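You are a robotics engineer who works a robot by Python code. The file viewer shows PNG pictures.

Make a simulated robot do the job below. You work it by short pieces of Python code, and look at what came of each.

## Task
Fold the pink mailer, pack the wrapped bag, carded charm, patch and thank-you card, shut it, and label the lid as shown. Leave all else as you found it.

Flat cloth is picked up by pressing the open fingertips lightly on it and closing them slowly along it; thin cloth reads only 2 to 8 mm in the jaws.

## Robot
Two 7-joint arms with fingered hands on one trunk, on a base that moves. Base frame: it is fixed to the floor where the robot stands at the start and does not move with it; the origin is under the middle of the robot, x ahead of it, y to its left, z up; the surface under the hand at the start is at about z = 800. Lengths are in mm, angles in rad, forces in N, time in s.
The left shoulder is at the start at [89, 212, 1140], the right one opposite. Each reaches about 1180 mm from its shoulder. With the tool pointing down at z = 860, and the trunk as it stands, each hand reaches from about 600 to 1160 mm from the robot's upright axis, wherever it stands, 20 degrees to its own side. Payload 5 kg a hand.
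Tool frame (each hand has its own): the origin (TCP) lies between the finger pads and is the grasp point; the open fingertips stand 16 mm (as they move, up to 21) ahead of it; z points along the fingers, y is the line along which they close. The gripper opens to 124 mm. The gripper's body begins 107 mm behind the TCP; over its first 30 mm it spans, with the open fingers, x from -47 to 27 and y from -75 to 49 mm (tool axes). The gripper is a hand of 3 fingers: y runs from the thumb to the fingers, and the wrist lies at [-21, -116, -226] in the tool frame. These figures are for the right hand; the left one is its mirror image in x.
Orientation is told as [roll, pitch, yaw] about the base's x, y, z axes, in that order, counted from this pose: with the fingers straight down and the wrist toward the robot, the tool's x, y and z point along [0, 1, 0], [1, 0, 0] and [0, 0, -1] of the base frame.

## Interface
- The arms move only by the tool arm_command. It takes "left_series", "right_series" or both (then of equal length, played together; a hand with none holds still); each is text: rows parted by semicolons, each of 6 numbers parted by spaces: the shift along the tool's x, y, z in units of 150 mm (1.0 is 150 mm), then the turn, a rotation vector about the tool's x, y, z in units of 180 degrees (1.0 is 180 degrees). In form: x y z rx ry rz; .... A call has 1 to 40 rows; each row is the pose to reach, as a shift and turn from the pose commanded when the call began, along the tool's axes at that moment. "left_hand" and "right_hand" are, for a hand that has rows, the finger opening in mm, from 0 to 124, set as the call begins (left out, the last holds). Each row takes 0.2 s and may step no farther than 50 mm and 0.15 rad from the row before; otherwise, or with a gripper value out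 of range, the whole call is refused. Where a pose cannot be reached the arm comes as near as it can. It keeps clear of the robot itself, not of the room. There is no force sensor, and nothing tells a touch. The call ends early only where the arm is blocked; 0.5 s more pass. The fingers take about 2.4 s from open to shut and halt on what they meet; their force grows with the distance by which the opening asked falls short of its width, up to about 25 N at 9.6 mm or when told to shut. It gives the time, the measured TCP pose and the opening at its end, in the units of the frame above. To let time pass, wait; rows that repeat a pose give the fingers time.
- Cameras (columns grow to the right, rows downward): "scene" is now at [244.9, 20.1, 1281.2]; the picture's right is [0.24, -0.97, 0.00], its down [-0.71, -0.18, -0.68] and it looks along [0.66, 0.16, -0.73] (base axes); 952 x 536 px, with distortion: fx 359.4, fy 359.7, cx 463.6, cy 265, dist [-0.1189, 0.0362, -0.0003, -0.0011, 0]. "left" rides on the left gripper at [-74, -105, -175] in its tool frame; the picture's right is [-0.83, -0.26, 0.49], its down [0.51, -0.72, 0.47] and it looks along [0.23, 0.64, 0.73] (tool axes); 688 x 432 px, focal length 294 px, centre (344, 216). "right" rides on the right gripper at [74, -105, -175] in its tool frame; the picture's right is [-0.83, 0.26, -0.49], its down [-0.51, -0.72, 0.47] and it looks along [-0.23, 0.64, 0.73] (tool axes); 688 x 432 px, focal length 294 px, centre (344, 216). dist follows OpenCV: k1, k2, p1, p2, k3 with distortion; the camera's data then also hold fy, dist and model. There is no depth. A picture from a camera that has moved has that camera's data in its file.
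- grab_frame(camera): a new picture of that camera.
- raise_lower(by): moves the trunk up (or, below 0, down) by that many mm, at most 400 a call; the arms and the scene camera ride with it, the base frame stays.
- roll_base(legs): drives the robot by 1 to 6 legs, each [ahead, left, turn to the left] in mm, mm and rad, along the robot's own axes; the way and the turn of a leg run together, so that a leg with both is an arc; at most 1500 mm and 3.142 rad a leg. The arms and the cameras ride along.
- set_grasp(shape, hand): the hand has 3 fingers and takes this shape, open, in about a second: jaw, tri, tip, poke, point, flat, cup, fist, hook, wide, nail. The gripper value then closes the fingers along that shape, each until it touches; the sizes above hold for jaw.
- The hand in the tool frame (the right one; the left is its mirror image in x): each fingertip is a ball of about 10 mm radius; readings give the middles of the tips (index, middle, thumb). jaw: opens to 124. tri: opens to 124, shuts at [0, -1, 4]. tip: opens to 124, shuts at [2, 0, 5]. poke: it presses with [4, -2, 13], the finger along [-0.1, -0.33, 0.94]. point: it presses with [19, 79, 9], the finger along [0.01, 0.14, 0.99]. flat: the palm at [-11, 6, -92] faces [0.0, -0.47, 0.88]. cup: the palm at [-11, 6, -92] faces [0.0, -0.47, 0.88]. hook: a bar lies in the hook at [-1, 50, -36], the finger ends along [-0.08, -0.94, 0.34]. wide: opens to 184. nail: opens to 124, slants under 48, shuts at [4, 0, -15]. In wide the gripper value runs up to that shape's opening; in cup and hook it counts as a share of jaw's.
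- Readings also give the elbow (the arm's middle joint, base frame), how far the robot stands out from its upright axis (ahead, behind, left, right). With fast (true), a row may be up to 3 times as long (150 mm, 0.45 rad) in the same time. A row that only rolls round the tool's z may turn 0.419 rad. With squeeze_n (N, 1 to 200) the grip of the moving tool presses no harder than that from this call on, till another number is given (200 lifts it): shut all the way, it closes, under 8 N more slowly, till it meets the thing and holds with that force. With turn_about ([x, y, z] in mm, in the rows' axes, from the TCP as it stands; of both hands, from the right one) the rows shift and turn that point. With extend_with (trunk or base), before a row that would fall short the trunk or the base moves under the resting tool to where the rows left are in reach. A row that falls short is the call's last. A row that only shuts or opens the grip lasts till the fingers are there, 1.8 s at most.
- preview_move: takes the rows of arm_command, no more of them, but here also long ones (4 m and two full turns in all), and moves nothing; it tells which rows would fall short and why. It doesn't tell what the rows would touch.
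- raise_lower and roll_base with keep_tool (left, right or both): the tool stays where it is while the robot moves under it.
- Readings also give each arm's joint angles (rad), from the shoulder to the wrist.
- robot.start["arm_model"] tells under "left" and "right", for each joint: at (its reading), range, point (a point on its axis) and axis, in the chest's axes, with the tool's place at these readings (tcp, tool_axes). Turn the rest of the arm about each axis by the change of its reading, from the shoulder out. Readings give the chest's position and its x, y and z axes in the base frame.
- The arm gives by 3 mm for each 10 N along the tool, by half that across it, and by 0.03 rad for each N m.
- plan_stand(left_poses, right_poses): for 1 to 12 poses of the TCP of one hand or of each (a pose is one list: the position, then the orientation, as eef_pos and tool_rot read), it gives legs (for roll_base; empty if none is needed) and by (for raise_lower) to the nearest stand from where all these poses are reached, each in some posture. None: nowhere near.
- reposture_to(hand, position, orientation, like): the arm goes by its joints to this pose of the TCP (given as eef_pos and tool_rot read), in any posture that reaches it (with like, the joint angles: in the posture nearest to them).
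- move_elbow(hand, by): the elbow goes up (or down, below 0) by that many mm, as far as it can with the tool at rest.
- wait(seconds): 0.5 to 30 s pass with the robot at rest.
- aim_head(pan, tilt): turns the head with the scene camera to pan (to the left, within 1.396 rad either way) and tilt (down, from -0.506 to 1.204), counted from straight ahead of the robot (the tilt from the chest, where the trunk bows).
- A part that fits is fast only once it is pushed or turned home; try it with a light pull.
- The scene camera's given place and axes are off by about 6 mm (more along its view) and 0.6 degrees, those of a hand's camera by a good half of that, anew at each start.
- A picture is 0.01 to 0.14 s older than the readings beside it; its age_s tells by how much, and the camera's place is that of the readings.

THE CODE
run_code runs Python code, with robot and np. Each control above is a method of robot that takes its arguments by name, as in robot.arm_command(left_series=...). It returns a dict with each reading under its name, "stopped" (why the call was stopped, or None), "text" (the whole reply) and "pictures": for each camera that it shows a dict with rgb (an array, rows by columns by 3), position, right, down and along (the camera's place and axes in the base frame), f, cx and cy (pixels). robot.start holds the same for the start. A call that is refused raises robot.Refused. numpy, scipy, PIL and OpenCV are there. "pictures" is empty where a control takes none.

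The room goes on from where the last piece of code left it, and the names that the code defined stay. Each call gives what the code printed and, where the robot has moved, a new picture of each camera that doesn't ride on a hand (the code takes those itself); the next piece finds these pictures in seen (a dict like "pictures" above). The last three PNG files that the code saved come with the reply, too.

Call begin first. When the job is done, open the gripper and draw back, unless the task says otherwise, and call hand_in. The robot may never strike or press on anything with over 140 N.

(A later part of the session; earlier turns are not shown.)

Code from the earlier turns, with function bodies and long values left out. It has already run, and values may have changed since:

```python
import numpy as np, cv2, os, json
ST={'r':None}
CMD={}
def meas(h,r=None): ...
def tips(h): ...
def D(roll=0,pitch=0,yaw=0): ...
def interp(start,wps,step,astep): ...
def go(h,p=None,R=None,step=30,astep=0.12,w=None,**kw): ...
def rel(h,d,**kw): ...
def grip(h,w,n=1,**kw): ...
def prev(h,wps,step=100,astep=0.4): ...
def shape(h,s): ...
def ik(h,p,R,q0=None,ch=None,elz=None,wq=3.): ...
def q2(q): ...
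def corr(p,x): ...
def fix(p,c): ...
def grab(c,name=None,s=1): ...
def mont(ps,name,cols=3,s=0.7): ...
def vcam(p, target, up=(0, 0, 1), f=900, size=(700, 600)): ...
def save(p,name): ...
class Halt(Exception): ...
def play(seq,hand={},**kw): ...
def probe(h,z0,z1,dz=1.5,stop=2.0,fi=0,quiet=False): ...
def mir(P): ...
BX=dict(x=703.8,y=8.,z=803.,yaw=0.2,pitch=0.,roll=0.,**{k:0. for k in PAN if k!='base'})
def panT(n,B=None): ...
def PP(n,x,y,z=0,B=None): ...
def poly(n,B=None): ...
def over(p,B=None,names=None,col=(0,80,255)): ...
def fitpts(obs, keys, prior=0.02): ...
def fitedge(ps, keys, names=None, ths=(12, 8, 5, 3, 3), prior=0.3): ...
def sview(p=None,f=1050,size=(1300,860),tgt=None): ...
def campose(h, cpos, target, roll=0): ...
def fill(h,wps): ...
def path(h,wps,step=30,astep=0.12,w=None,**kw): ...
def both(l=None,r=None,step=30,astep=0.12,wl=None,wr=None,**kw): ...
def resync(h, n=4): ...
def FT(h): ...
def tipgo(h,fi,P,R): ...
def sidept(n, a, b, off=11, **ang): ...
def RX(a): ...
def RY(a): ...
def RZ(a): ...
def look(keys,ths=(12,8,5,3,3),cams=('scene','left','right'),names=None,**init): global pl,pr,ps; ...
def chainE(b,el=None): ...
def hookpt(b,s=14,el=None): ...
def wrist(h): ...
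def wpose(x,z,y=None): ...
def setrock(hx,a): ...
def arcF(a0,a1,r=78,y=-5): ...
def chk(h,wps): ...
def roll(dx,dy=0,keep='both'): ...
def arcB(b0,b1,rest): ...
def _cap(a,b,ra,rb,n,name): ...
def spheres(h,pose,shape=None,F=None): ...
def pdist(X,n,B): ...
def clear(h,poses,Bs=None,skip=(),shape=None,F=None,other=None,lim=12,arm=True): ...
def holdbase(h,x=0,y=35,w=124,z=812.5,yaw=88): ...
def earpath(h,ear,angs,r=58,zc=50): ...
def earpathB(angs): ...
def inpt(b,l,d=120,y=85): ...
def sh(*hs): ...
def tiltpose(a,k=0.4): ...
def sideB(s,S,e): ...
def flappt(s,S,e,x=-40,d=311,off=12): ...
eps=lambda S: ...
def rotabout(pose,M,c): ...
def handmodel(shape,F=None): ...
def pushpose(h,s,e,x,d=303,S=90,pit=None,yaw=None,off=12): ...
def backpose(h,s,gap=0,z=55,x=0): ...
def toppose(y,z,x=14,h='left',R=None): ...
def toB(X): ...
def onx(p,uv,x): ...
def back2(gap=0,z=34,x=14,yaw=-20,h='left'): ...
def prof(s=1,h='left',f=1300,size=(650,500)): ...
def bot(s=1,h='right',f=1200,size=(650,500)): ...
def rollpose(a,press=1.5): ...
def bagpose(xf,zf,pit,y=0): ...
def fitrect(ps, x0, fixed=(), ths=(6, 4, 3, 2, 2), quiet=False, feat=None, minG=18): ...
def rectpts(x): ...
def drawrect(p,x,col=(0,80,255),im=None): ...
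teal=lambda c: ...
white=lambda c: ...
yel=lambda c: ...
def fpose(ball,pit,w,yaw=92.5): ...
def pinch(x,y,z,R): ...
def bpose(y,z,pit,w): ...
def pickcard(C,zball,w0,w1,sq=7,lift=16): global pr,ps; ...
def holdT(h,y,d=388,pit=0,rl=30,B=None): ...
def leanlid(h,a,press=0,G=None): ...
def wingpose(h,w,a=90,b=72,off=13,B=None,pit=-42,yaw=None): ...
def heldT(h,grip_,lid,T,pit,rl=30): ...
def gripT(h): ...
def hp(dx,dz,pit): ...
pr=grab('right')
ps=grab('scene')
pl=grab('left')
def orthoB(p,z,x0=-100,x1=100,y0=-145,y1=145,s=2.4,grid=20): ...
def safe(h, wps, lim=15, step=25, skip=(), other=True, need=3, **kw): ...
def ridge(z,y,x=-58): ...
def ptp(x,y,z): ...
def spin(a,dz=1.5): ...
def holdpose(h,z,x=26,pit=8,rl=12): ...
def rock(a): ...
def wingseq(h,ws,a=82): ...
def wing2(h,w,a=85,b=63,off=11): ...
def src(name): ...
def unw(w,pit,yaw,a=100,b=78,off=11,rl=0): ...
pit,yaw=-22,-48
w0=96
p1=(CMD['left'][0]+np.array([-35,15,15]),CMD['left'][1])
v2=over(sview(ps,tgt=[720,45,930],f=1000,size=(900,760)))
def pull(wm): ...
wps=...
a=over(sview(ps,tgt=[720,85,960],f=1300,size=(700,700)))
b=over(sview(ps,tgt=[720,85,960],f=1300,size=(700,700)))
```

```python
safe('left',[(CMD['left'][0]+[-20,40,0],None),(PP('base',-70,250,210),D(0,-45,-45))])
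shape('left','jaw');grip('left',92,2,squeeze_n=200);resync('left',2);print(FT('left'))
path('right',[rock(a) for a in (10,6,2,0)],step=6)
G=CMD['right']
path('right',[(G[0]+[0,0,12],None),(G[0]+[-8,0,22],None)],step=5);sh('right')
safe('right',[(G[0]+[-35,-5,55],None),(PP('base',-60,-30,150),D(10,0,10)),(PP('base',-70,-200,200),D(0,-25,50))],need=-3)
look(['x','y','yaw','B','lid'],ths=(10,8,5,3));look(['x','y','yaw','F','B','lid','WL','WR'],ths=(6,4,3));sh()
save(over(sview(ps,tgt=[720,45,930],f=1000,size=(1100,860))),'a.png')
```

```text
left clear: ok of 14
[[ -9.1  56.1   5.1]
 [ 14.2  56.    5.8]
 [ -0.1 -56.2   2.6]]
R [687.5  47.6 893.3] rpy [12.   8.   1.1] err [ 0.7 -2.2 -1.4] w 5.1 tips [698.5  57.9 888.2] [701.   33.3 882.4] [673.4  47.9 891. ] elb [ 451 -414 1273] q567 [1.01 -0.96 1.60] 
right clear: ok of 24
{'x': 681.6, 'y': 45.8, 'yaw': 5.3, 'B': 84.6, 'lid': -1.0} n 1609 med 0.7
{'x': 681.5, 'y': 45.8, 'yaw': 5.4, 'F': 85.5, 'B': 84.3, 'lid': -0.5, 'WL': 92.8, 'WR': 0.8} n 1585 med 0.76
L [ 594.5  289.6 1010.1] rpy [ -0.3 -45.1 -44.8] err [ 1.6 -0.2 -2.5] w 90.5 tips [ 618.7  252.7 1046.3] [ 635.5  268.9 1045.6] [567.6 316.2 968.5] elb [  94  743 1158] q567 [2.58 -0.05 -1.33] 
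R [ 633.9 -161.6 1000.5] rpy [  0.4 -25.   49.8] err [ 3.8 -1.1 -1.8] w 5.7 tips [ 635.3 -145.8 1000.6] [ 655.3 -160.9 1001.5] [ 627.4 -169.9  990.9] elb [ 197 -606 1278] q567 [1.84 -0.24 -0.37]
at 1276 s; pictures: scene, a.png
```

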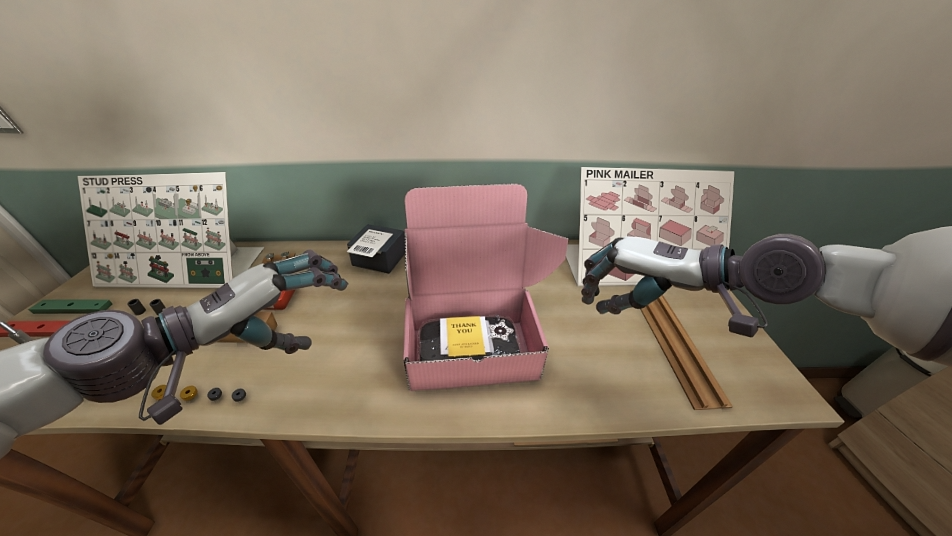

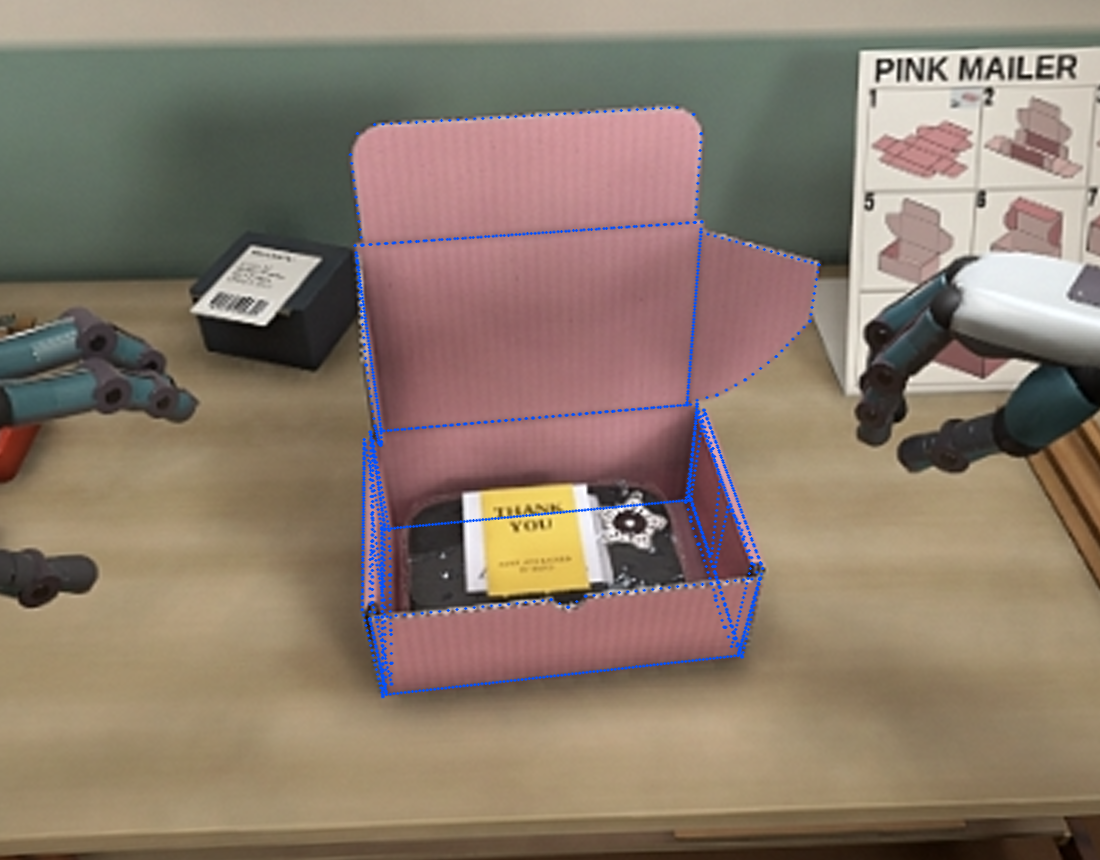

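```python
shape('right','poke');resync('right',2)
print(src('handmodel')[1])
def hold2(pit,yaw=0,y=12,zt=72,gap=11,F=None):
    F=FT('left') if F is None else F
    R=D(0,pit,BX['yaw']+yaw)
    p=PP('base',20,y,zt)-R@F[2]
    Rl,tl=panT('lid');d=min((Rl.T@(p+R@f-tl))[2] for f in F[:2])
    ex=RZ(BX['yaw'])[:,0];p=p+ex*(d-gap)/abs(ex@Rl[:,2])
    return p,R
for pit in (-45,-52,-60):
  for w in (92,110):
    F=FT('left').copy();F[:2,1]+=(w-92)/2;F[2,1]-=(w-92)/2
    P=hold2(pit,F=F);Rl,tl=panT('lid')
    print(pit,w,'thumb',toB(P[0]+P[1]@F[2]),'a',(Rl.T@(P[0]+P[1]@F[0]-tl))-[175,0,0])
    Bs=[dict(BX,WR=a,T=0) for a in (90,120,140)]+[dict(BX,WR=93,T=t) for t in (60,80,90,100,110)]
    clear('left',[P]*len(Bs),Bs,F=F,lim=25)
    q,e,pts=ik('left',*P);print('   q',q,e,pts[3])
```

```text
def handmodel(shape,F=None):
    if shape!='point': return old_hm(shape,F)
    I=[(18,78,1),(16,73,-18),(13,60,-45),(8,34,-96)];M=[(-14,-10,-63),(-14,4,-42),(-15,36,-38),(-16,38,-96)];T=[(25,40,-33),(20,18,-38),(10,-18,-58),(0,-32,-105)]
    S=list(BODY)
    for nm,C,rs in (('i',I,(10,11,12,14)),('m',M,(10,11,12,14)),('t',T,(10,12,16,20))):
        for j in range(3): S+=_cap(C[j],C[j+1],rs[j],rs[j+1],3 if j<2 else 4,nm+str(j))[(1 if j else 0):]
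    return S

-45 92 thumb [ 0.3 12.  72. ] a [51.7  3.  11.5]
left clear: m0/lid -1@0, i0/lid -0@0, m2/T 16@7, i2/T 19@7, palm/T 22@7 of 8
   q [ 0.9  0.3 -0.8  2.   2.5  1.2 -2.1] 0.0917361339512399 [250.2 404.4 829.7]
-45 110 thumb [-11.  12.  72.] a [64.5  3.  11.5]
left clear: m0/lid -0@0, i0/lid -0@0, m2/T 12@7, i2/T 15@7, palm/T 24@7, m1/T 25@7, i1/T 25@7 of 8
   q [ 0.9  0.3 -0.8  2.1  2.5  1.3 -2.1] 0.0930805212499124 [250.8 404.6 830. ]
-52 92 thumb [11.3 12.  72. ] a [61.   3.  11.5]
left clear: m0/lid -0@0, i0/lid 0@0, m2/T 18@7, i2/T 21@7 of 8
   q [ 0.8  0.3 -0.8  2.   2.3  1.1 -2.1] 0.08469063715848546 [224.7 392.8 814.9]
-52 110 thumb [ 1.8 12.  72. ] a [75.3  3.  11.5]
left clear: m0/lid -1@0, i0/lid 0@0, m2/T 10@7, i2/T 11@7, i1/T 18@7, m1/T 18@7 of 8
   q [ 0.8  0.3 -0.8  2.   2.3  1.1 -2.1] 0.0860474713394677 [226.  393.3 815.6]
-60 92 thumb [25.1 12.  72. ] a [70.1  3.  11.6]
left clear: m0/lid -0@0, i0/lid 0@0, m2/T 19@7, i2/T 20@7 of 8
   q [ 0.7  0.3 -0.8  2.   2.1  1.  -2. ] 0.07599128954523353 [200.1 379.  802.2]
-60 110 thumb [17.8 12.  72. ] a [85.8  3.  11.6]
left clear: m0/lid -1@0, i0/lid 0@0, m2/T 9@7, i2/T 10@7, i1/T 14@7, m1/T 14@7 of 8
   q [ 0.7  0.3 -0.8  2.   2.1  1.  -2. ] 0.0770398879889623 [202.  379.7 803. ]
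at 1279 s; pictures: scene
```

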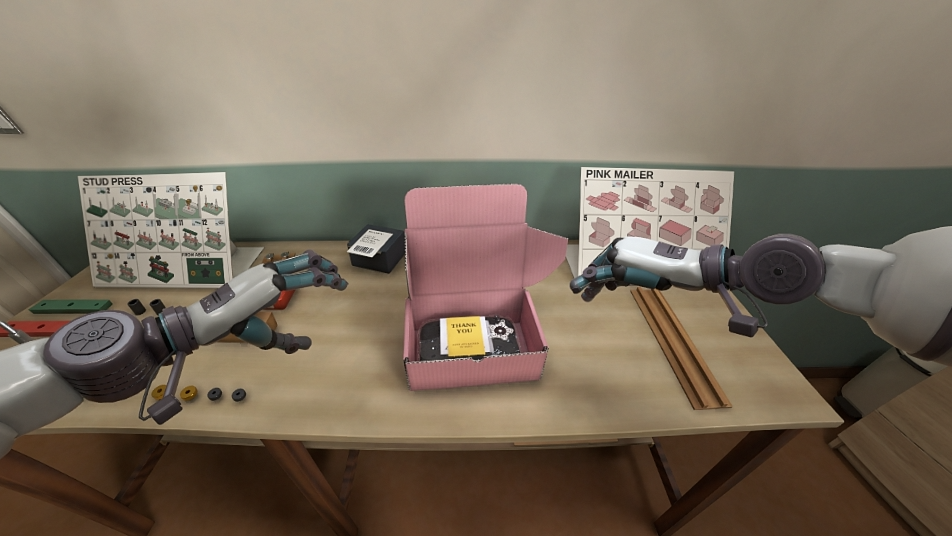

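```python
grip('left',106,2)
H=hold2(-60,yaw=-3,y=14,zt=72,gap=13)
ex=RZ(BX['yaw'])[:,0]
safe('left',[(H[0]-130*ex+[0,60,75],D(0,-55,-15)),(H[0]-60*ex+[0,0,55],H[1])],step=22)
resync('left',3);sh('left')
H=hold2(-60,yaw=-3,y=14,zt=72,gap=13)
safe('left',[(H[0]-8*ex+[0,0,12],H[1])],step=14,need=1);sh('left');print([toB(t) for t in tips('left')])
look(['x','y','yaw','B','lid'],ths=(6,4,3))
mont([over(sview(ps,tgt=[720,45,930],f=900,size=(688,600))),over(pl),over(pr)],'a.png',2,1)
```

```text
left clear: ok of 23
L [662.4  56.  987.5] rpy [ -0.2 -59.7   2.3] err [-0. -0. -0.] w 104.6 tips [ 698.4   49.2 1039.5] [ 698.4   72.  1039. ] [632.1  54.9 930.4] elb [277 469 866] q567 [2.26 1.32 -1.92] FLIPPED
left clear: m0/lid 11@5, i0/lid 13@5 of 6
L [719.5  60.3 942.4] rpy [ -0.1 -60.    2.7] err [ 0.9 -1.4 -1.2] w 104.6 tips [755.3  53.8 994.6] [755.   76.6 994.1] [689.6  59.  885.1] elb [283 467 874] q567 [2.23 1.22 -1.79] FLIPPED
[array([ 74.2,   1. , 192.3]), array([ 76.1,  23.7, 191.8]), array([ 9.3, 12.3, 82.8])]
{'x': 681.8, 'y': 45.6, 'yaw': 5.6, 'B': 85.3, 'lid': -1.9} n 1045 med 0.74
at 1288 s; pictures: scene, a.png
```

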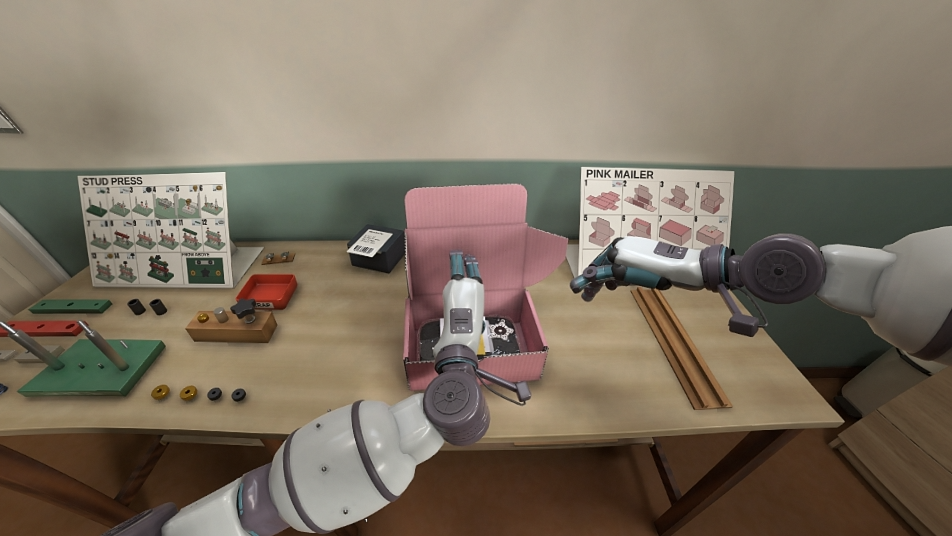

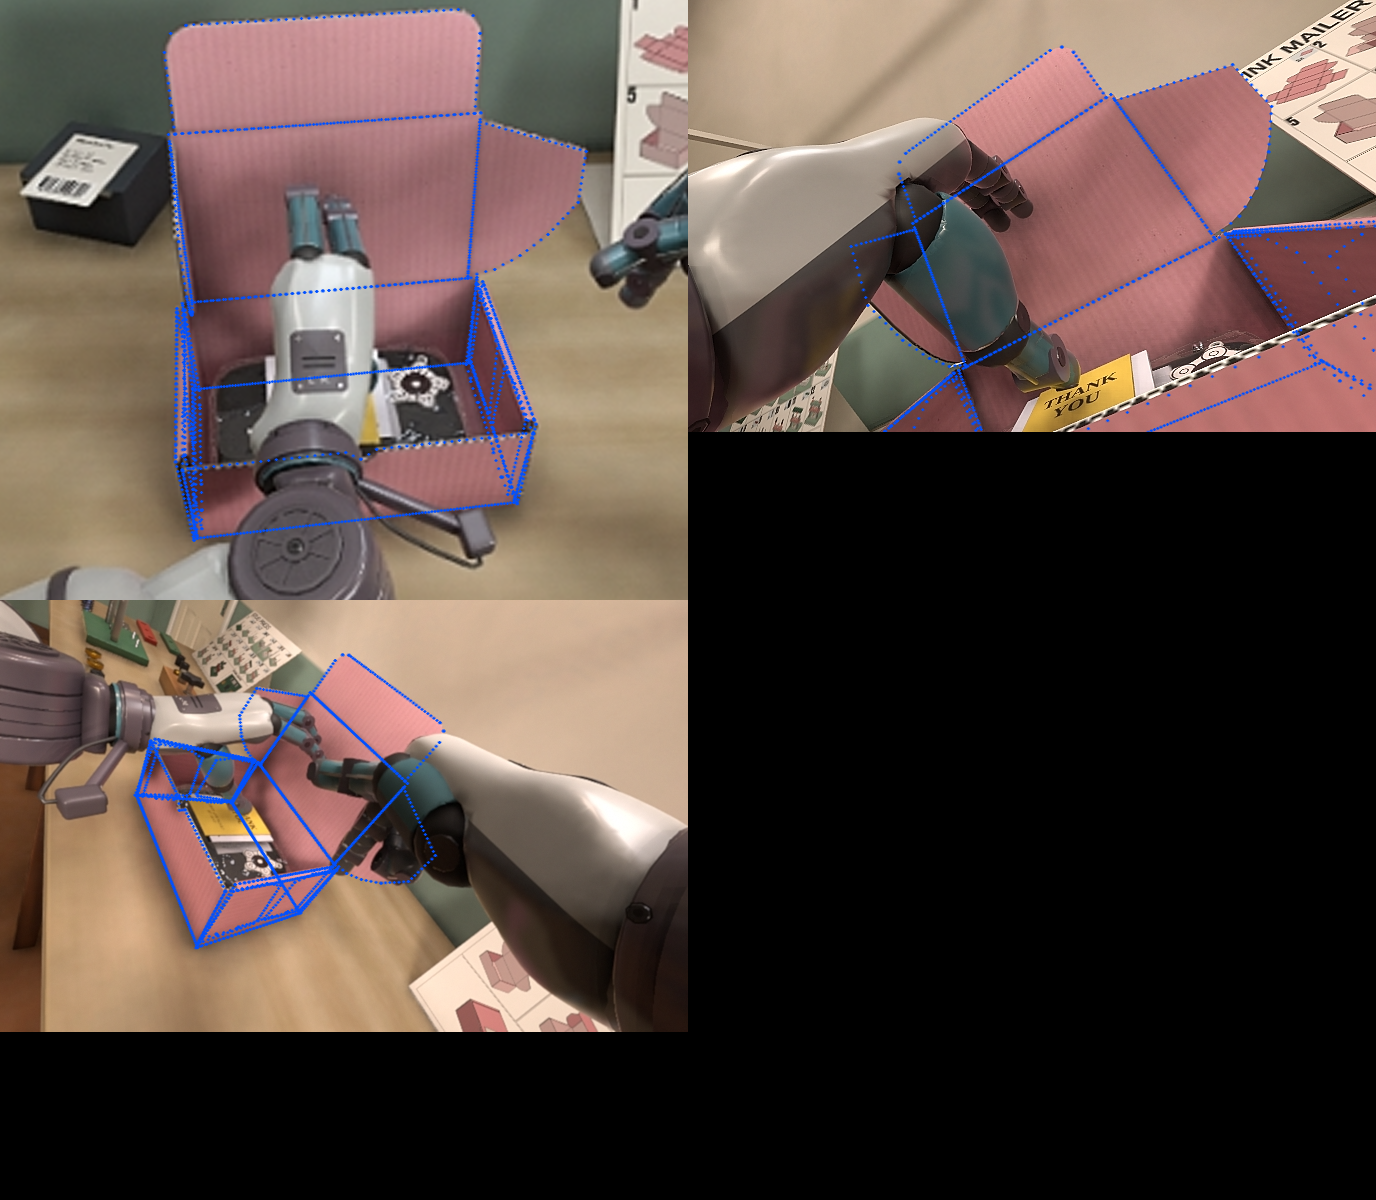

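```python
rel('left',ex*12.5+[0,0,-6],step=4)
for i in range(6):
    rel('left',[0,0,-3.5],step=3.5);e=meas('left')[0]-CMD['left'][0]
    print(i,e,FT('left')[2],toB(tips('left')[2]),ST['r']['left_width'])
    if e[2]>2.5 or FT('left')[2][1]>-57: break
look(['x','y','yaw','B','lid'],ths=(6,4,3))
mont([over(sview(ps,tgt=[720,45,930],f=900,size=(688,432))),over(pl),over(pr),vcam(pl,tips('left')[2],f=900,size=(688,432))],'a.png',2,1)
```

```text
0 [-0.4 -1.2 -1.9] [  0.2 -63.3   2.8] [21.  12.8 73.7] 104.6
1 [-2.  -1.8 -2.3] [ -0.7 -61.1   3.9] [21.4 11.5 71.1] 106.6
2 [-0.9 -1.3  2.8] [ -0.7 -61.1   3.9] [22.5 11.7 72.7] 104.0
{'x': 681.3, 'y': 44.6, 'yaw': 5.6, 'B': 85.1, 'lid': -2.3} n 1047 med 0.88
at 1292 s; pictures: scene, a.png
```

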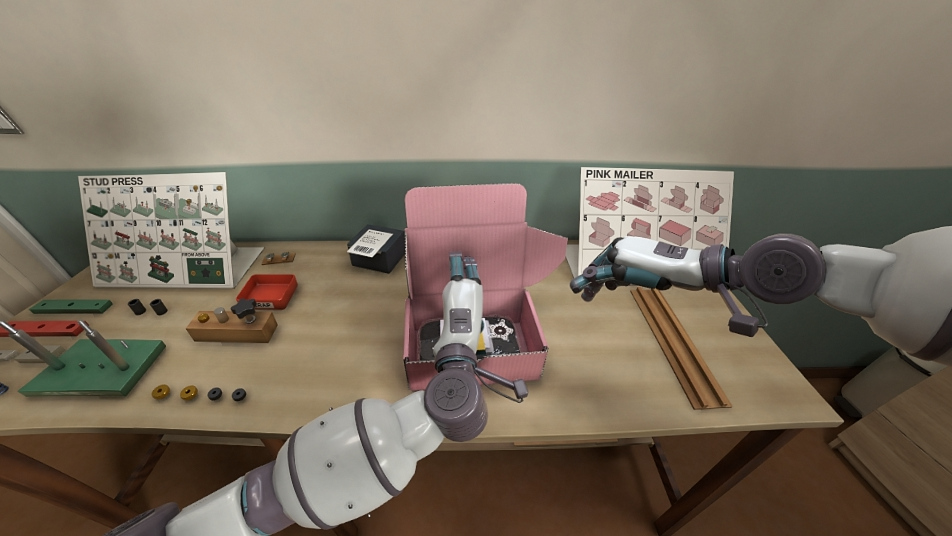

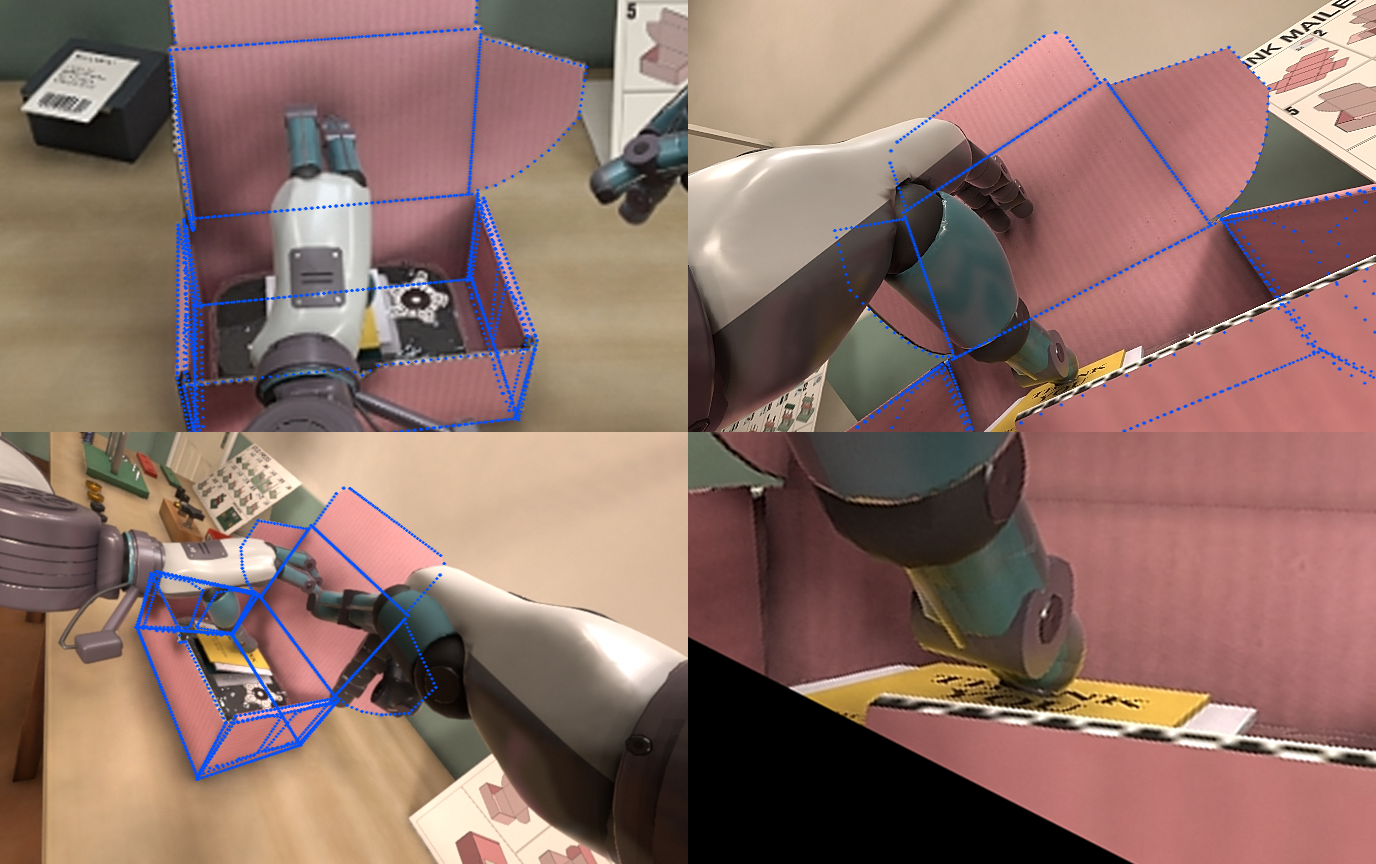

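```python
G=CMD['left'];cb=G[0]+G[1]@FT('left')[2]
Rb=RZ(BX['yaw']);M=Rb@RY(1.5)@Rb.T
go('left',cb+M@(G[0]-cb)+[0,0,-1.5],M@G[1],step=3);sh('left')
look(['x','y','yaw','B','lid','WR'],ths=(6,4,3))
P,Bs=wingseq('right',np.arange(0,91,7.5))
clear('right',P,Bs,skip=[('i0','WR')],other=CMD['left'],lim=20)
ws=np.arange(92,141,8);clear('right',[wing2('right',w) for w in ws],[dict(BX,WR=w) for w in ws],skip=[('i0','WR')],other=CMD['left'],lim=20)
pre=[(P[0][0]+[-80,-75,0],D(0,-40,80)),(P[0][0]+[14,-65,0],P[0][1]),(P[0][0]+[14,0,0],P[0][1])]
print(P[0][0]);clear('right',interp(CMD['right'],pre,12,.15),other=CMD['left'],lim=30);print(prev('right',pre+P[::3]))
for p in (pre[1],P[0],P[6]):
    q,e,pts=ik('right',*p);print(q,e,pts[3],pts[5])
```

```text
L [732.   61.5 926.9] rpy [ -0.5 -58.6   2.8] err [-0.5 -1.5  2. ] w 102.4 tips [769.   55.1 978.2] [768.1  78.4 976.6] [700.9  58.7 872.5] elb [284 462 871] q567 [2.26 1.19 -1.78] FLIPPED
{'x': 681.3, 'y': 44.5, 'yaw': 5.6, 'B': 85.3, 'lid': -4.6, 'WR': -0.0} n 1018 med 0.83
right clear: wrist/sheet -39@0, i1/WR -5@0, t0/WR 7@0, m1/WR 12@12, palm/sheet 15@0, m0/WR 16@0, i2/WR 17@0 of 13
right clear: m1/WR 4@6, i1/WR 10@0, m0/WR 12@6 of 7
[ 815.6 -136.9  979.2]
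right clear: wrist/sheet -53@17, palm/sheet 1@17, i1/WR 9@23, t0/WR 10@23, i0/WR 11@22, fore/sheet 17@18, i2/WR 24@23, t2/sheet 29@17, m1/WR 29@23 of 24
every row is in reach
right fingertips at the last pose, as now bent (base frame): [[710.0, 151.0, 998.0], [734.0, 98.0, 1033.0], [663.0, 136.0, 1050.0]]
[ 1.8  0.6 -1.4  0.5  2.8 -1.8 -1.8] 0.3995603911041427 [ 460.5 -376.6 1146.6] [ 893.4 -430.8 1069.6]
[ 1.8  0.6 -1.4  0.8  2.8 -1.6 -1.7] 0.2242054731744184 [ 444.3 -402.3 1142.9] [ 879.7 -365.9 1069.5]
[ 1.7  0.9 -1.4  1.2  2.8 -1.2 -1.7] 0.13312627164205396 [ 371.7 -491.4 1148.8] [ 790.9 -366.7 1078.4]
at 1296 s; pictures: scene
```

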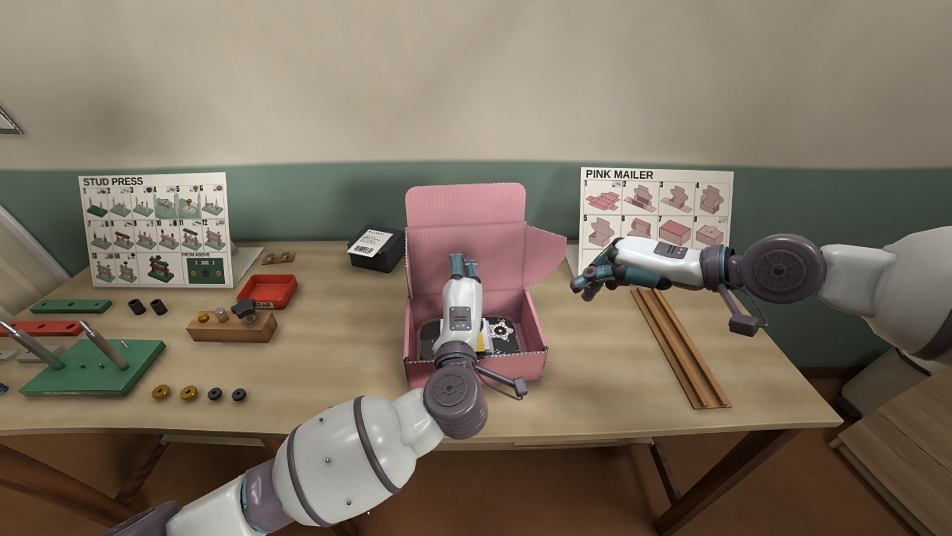

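```python
for pit,yw,a,b in ((-42,70,88,78),(-30,70,95,78),(-25,75,98,78),(-20,60,100,78),(-15,45,102,78),(-30,60,98,80),(-10,20,104,78)):
    PB=[wingpose('right',w,a=a,b=b,off=12,pit=pit,yaw=yw) for w in (0,15,30,45,60)]
    print(pit,yw,a,b,end=' ');clear('right',[x[0] for x in PB],[x[1] for x in PB],skip=[('i0','WR')],other=CMD['left'],lim=25)
```

```text
-42 70 88 78 right clear: i1/WR -7@0, t0/WR 13@0, m0/WR 15@0, m1/WR 18@0, i2/WR 24@0 of 5
-30 70 95 78 right clear: i1/WR -1@0, t0/WR 11@0, m0/WR 19@0, m1/WR 20@4 of 5
-25 75 98 78 right clear: i1/WR 2@0, t0/WR 12@0, m1/WR 19@4, m0/WR 23@0 of 5
-20 60 100 78 right clear: i1/WR 3@0, t0/WR 12@0, m1/WR 20@4, m0/WR 24@0 of 5
-15 45 102 78 right clear: i1/WR 6@0, t0/WR 14@1, m1/WR 23@4, m0/WR 25@0 of 5
-30 60 98 80 right clear: i1/WR 2@0, t0/WR 14@0, m0/WR 21@0 of 5
-10 20 104 78 right clear: i1/WR 8@4, t0/WR 14@0 of 5
at 1296 s; pictures: none, as the robot has not moved
```

```python
def wr(w):
    f=lambda v:np.interp(w,[0,45,90,140],v)
    return wingpose('right',w,a=f([98,96,86,85]),b=f([75,73,67,63]),off=f([12,12,11,11]),pit=f([-25,-28,-42,-42]),yaw=f([73,73,78,76]))
P0=wr(0)[0]
pre=[(P0[0]+[-70,-70,20],D(0,-25,70)),(P0[0]+[14,-50,12],P0[1]),(P0[0]+[14,0,0],P0[1])]
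safe('right',pre,step=22,lim=25);resync('right',2)
path('right',[wr(w)[0] for w in np.arange(0,46,7.5)],step=10);sh()
look(['x','y','yaw','B','lid','WR'],WR=44,ths=(15,8,5,3))
mont([over(sview(ps,tgt=[720,0,930],f=900,size=(688,600))),over(pl)],'a.png',2,1)
```

```text
right clear: t0/WR 8@23, i0/WR 10@22, i1/WR 11@23 of 24
L [731.4  62.5 928.7] rpy [ -0.3 -59.    3. ] err [-1.1 -0.6  3.8] w 103.5 tips [768.2  56.2 980.2] [766.6  81.  979.1] [699.3  60.2 873.4] elb [284 463 876] q567 [2.25 1.19 -1.77] FLIPPED
R [ 758.8 -131.3 1003.5] rpy [  0.3 -28.1  78.4] err [-0.9  0.   0.2] w 0.0 tips [ 751.8 -124.4 1000.6] [ 765.8 -163.8 1051.9] [ 711.9 -100.1 1056.7] elb [ 340 -525 1180] q567 [2.49 -0.91 -1.28] 
{'x': 681.9, 'y': 45.7, 'yaw': 5.4, 'B': 84.3, 'lid': -3.1, 'WR': 49.1} n 1158 med 0.77
at 1304 s; pictures: scene, a.png
```

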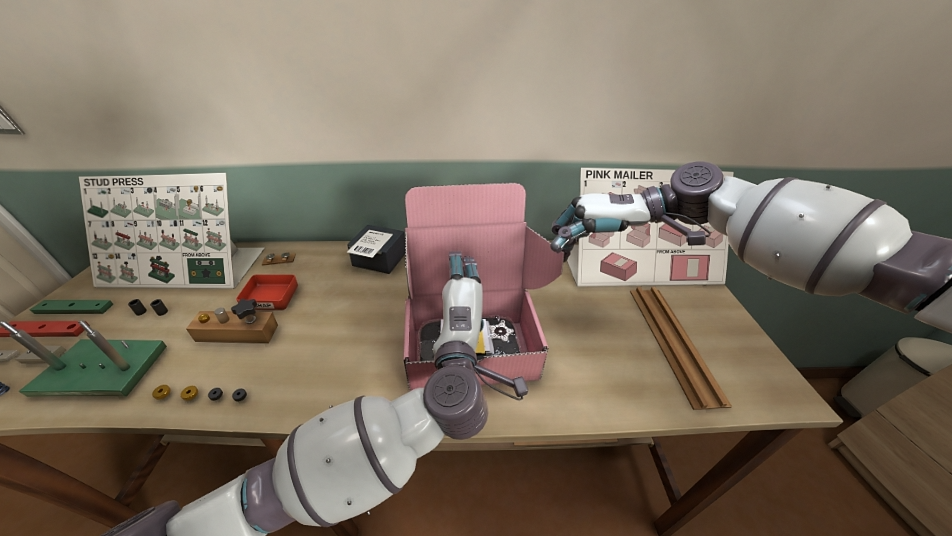

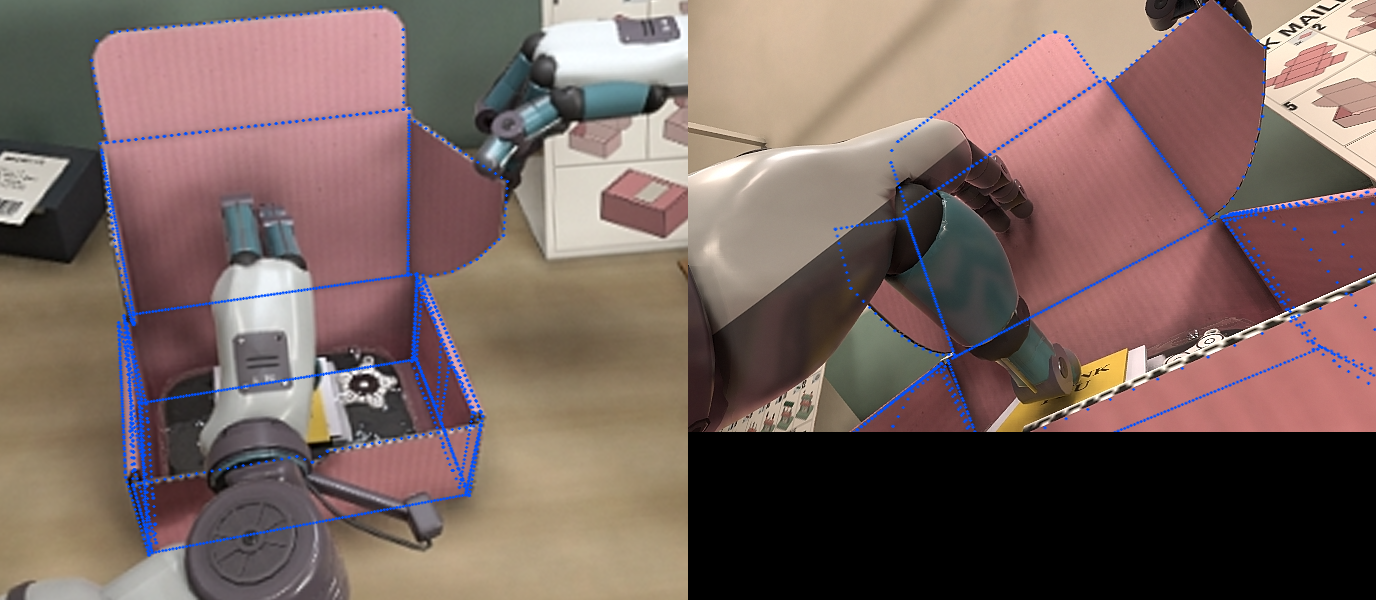

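```python
path('right',[wr(w)[0] for w in list(np.arange(52.5,121,7.5))+[125]],step=10);grip('right',None,2);sh()
look(['x','y','yaw','B','lid','WR'],WR=124,ths=(15,8,5,3))
mont([over(sview(ps,tgt=[720,0,930],f=900,size=(688,600))),over(pl)],'a.png',2,1)
```

```text
L [732.   62.6 928.8] rpy [ -0.5 -58.5   2.9] err [-0.5 -0.4  3.9] w 103.7 tips [769.2  56.2 980. ] [768.3  78.7 979.3] [700.2  59.5 874. ] elb [282 464 870] q567 [2.26 1.19 -1.78] FLIPPED
R [732.6 -44.7 995.2] rpy [ -0.1 -42.1  82.6] err [-2.7 -0.2  1.7] w 0.0 tips [726.2 -49.  989.2] [ 740.2  -87.3 1034.9] [ 681.5  -30.2 1051.8] elb [ 336 -499 1081] q567 [2.50 -0.88 -1.36] 
{'x': 681.9, 'y': 45.3, 'yaw': 5.2, 'B': 84.4, 'lid': -4.3, 'WR': 113.0} n 847 med 0.78
at 1307 s; pictures: scene, a.png
```

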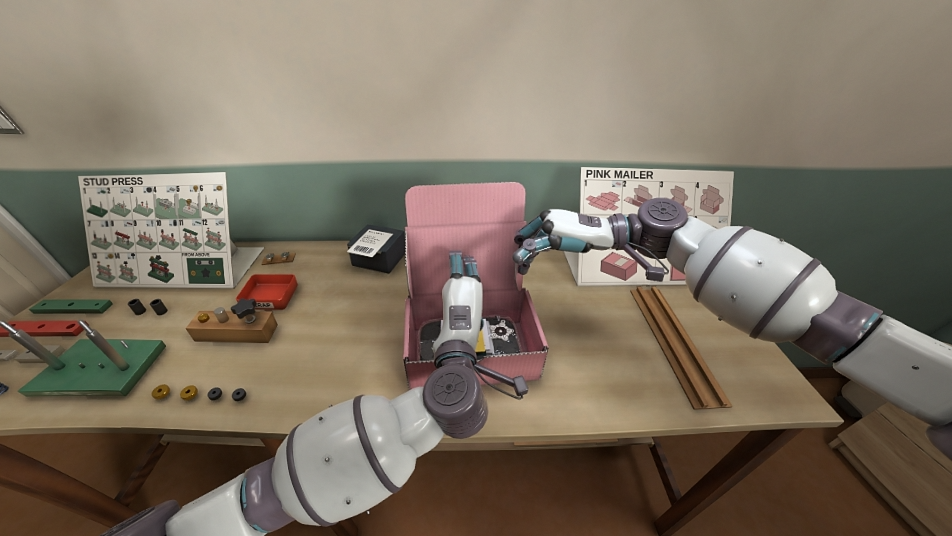

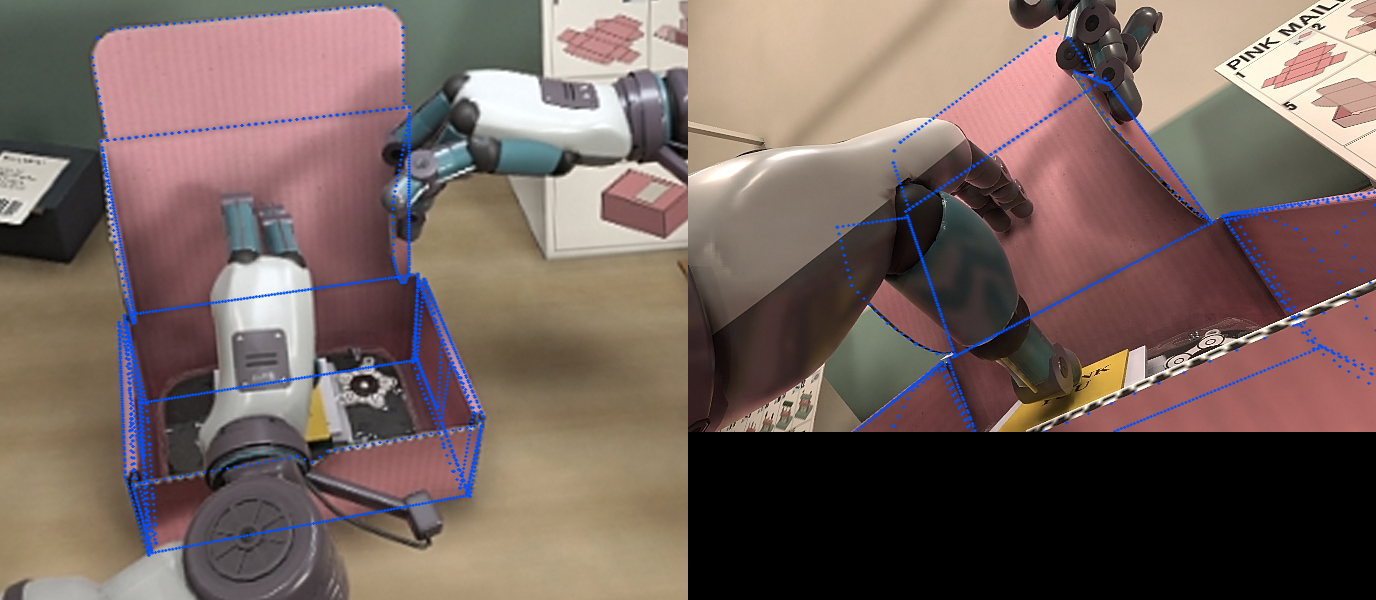

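```python
mont([vcam(ps,PP('base',10,-10,62),f=3000,size=(688,600)),vcam(pl,PP('base',20,-10,62),f=900,size=(688,600)),vcam(pr,PP('base',10,0,62),f=1100,size=(688,600)),pr],'a.png',2,1)
print(toB(tips('left')[2]),FT('right')[0])
```

```text
[19.4 12.4 71.7] [ 5.8 -7.8  1. ]
at 1307 s; pictures: a.png
```

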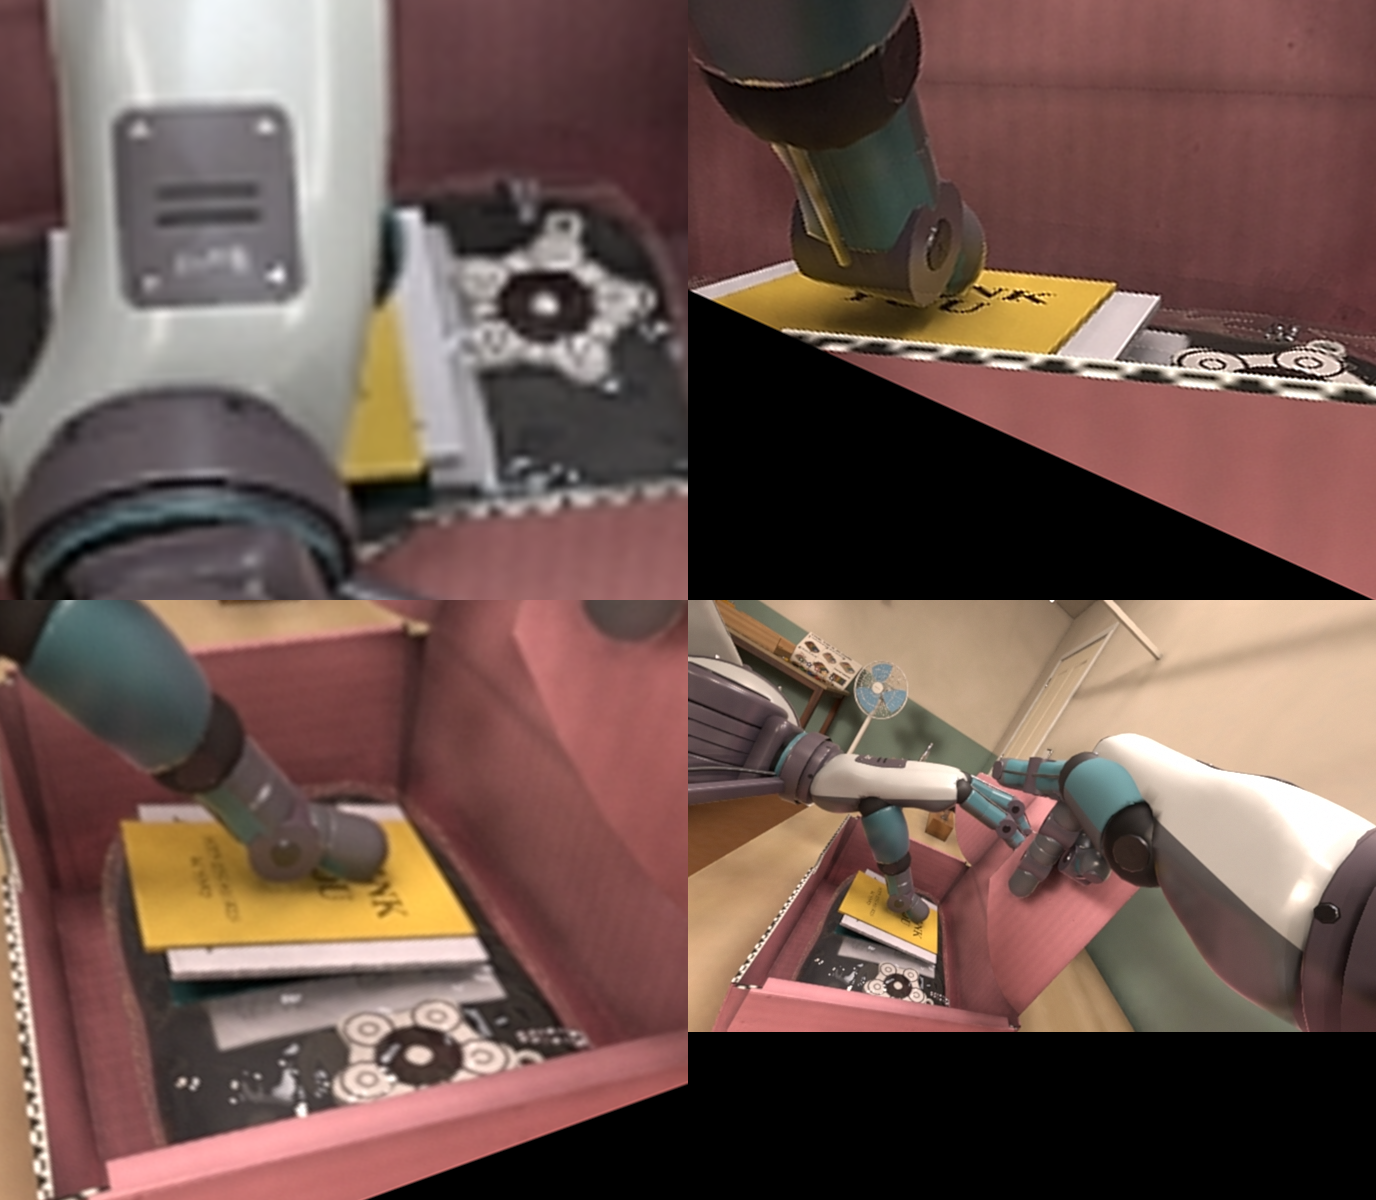

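```python
wn=125
for i in range(4):
    d=min(10,137-BX['WR'])
    if d<2: break
    w1=wn+d;path('right',[wr(w)[0] for w in np.linspace(wn,w1,3)[1:]],step=8);grip('right',None,1);wn=w1
    look(['WR'],WR=BX['WR']+d,ths=(12,8,5,3));print(wn,FT('right')[0])
a=over(sview(ps,tgt=[720,0,930],f=900,size=(688,600)));b=over(pl)
mont([a,b],'a.png',2,1)
```

```text
{'WR': 122.1} n 810 med 1.05
135 [ 5.8 -7.8  1. ]
{'WR': 138.4} n 762 med 1.35
145 [4.1 4.2 4.9]
at 1311 s; pictures: scene, a.png
```

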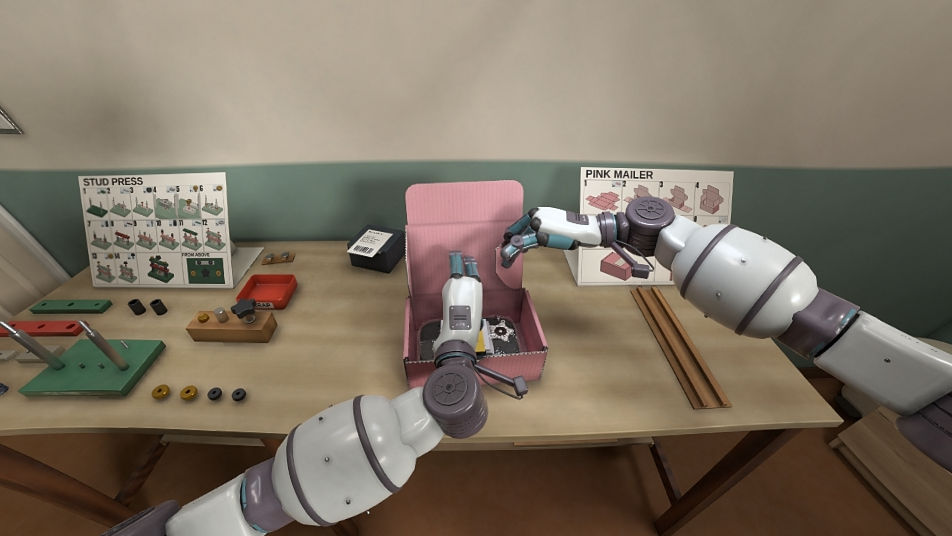

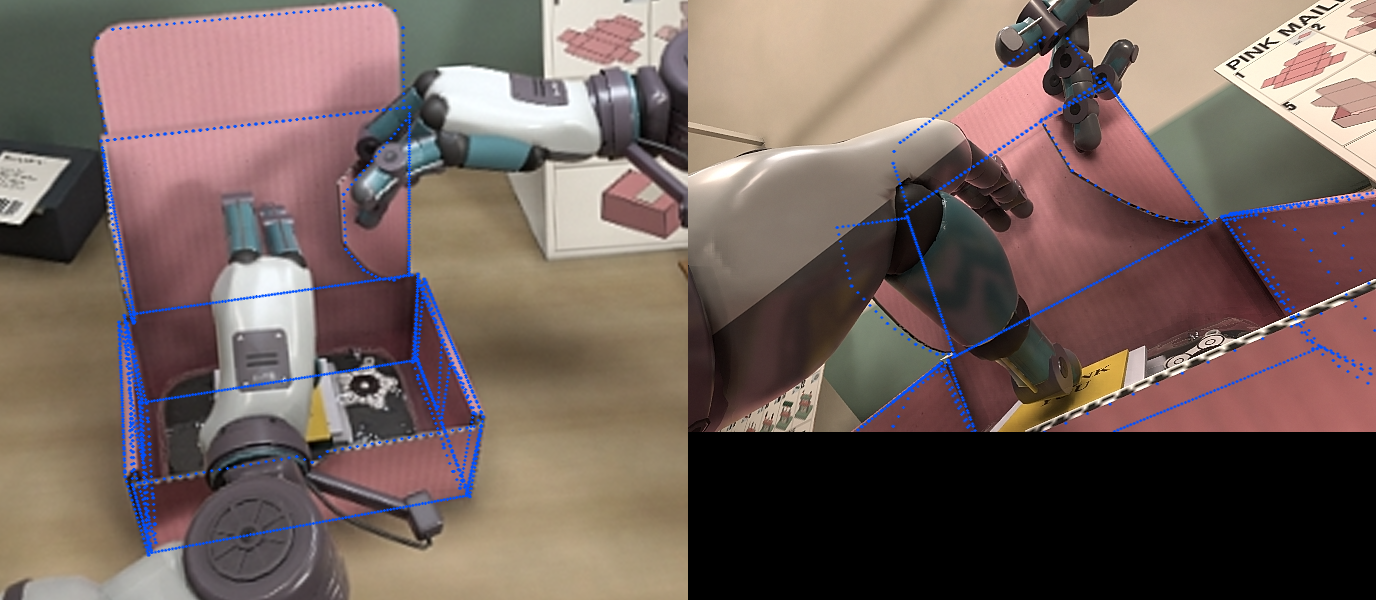

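```python
path('right',[wr(w)[0] for w in (137,129,121,113,105,97,89,80)],step=10);grip('right',None,2)
look(['x','y','yaw','B','lid','WR','WL'],WR=94,ths=(12,8,5,3));sh()
a=over(sview(ps,tgt=[720,0,930],f=900,size=(688,600)));b=over(pl)
mont([a,b],'a.png',2,1)
```

```text
{'x': 680.5, 'y': 45.2, 'yaw': 5.4, 'B': 84.2, 'lid': -3.4, 'WR': 98.0, 'WL': 91.8} n 914 med 0.93
L [731.5  62.3 929. ] rpy [ -0.6 -58.4   3. ] err [-1.  -0.7  4.1] w 103.5 tips [768.7  56.  980.2] [768.5  81.  980.2] [698.7  58.9 873.2] elb [282 464 870] q567 [2.26 1.20 -1.78] FLIPPED
R [ 734.   -96.1 1000.1] rpy [ -0.2 -38.9  82.3] err [-1.7 -0.2  1.4] w 0.0 tips [ 732.5  -83.9 1001.1] [ 741.6 -136.5 1042.1] [ 684.1  -77.7 1057.3] elb [ 323 -512 1096] q567 [2.49 -0.96 -1.35]
at 1315 s; pictures: scene, a.png
```

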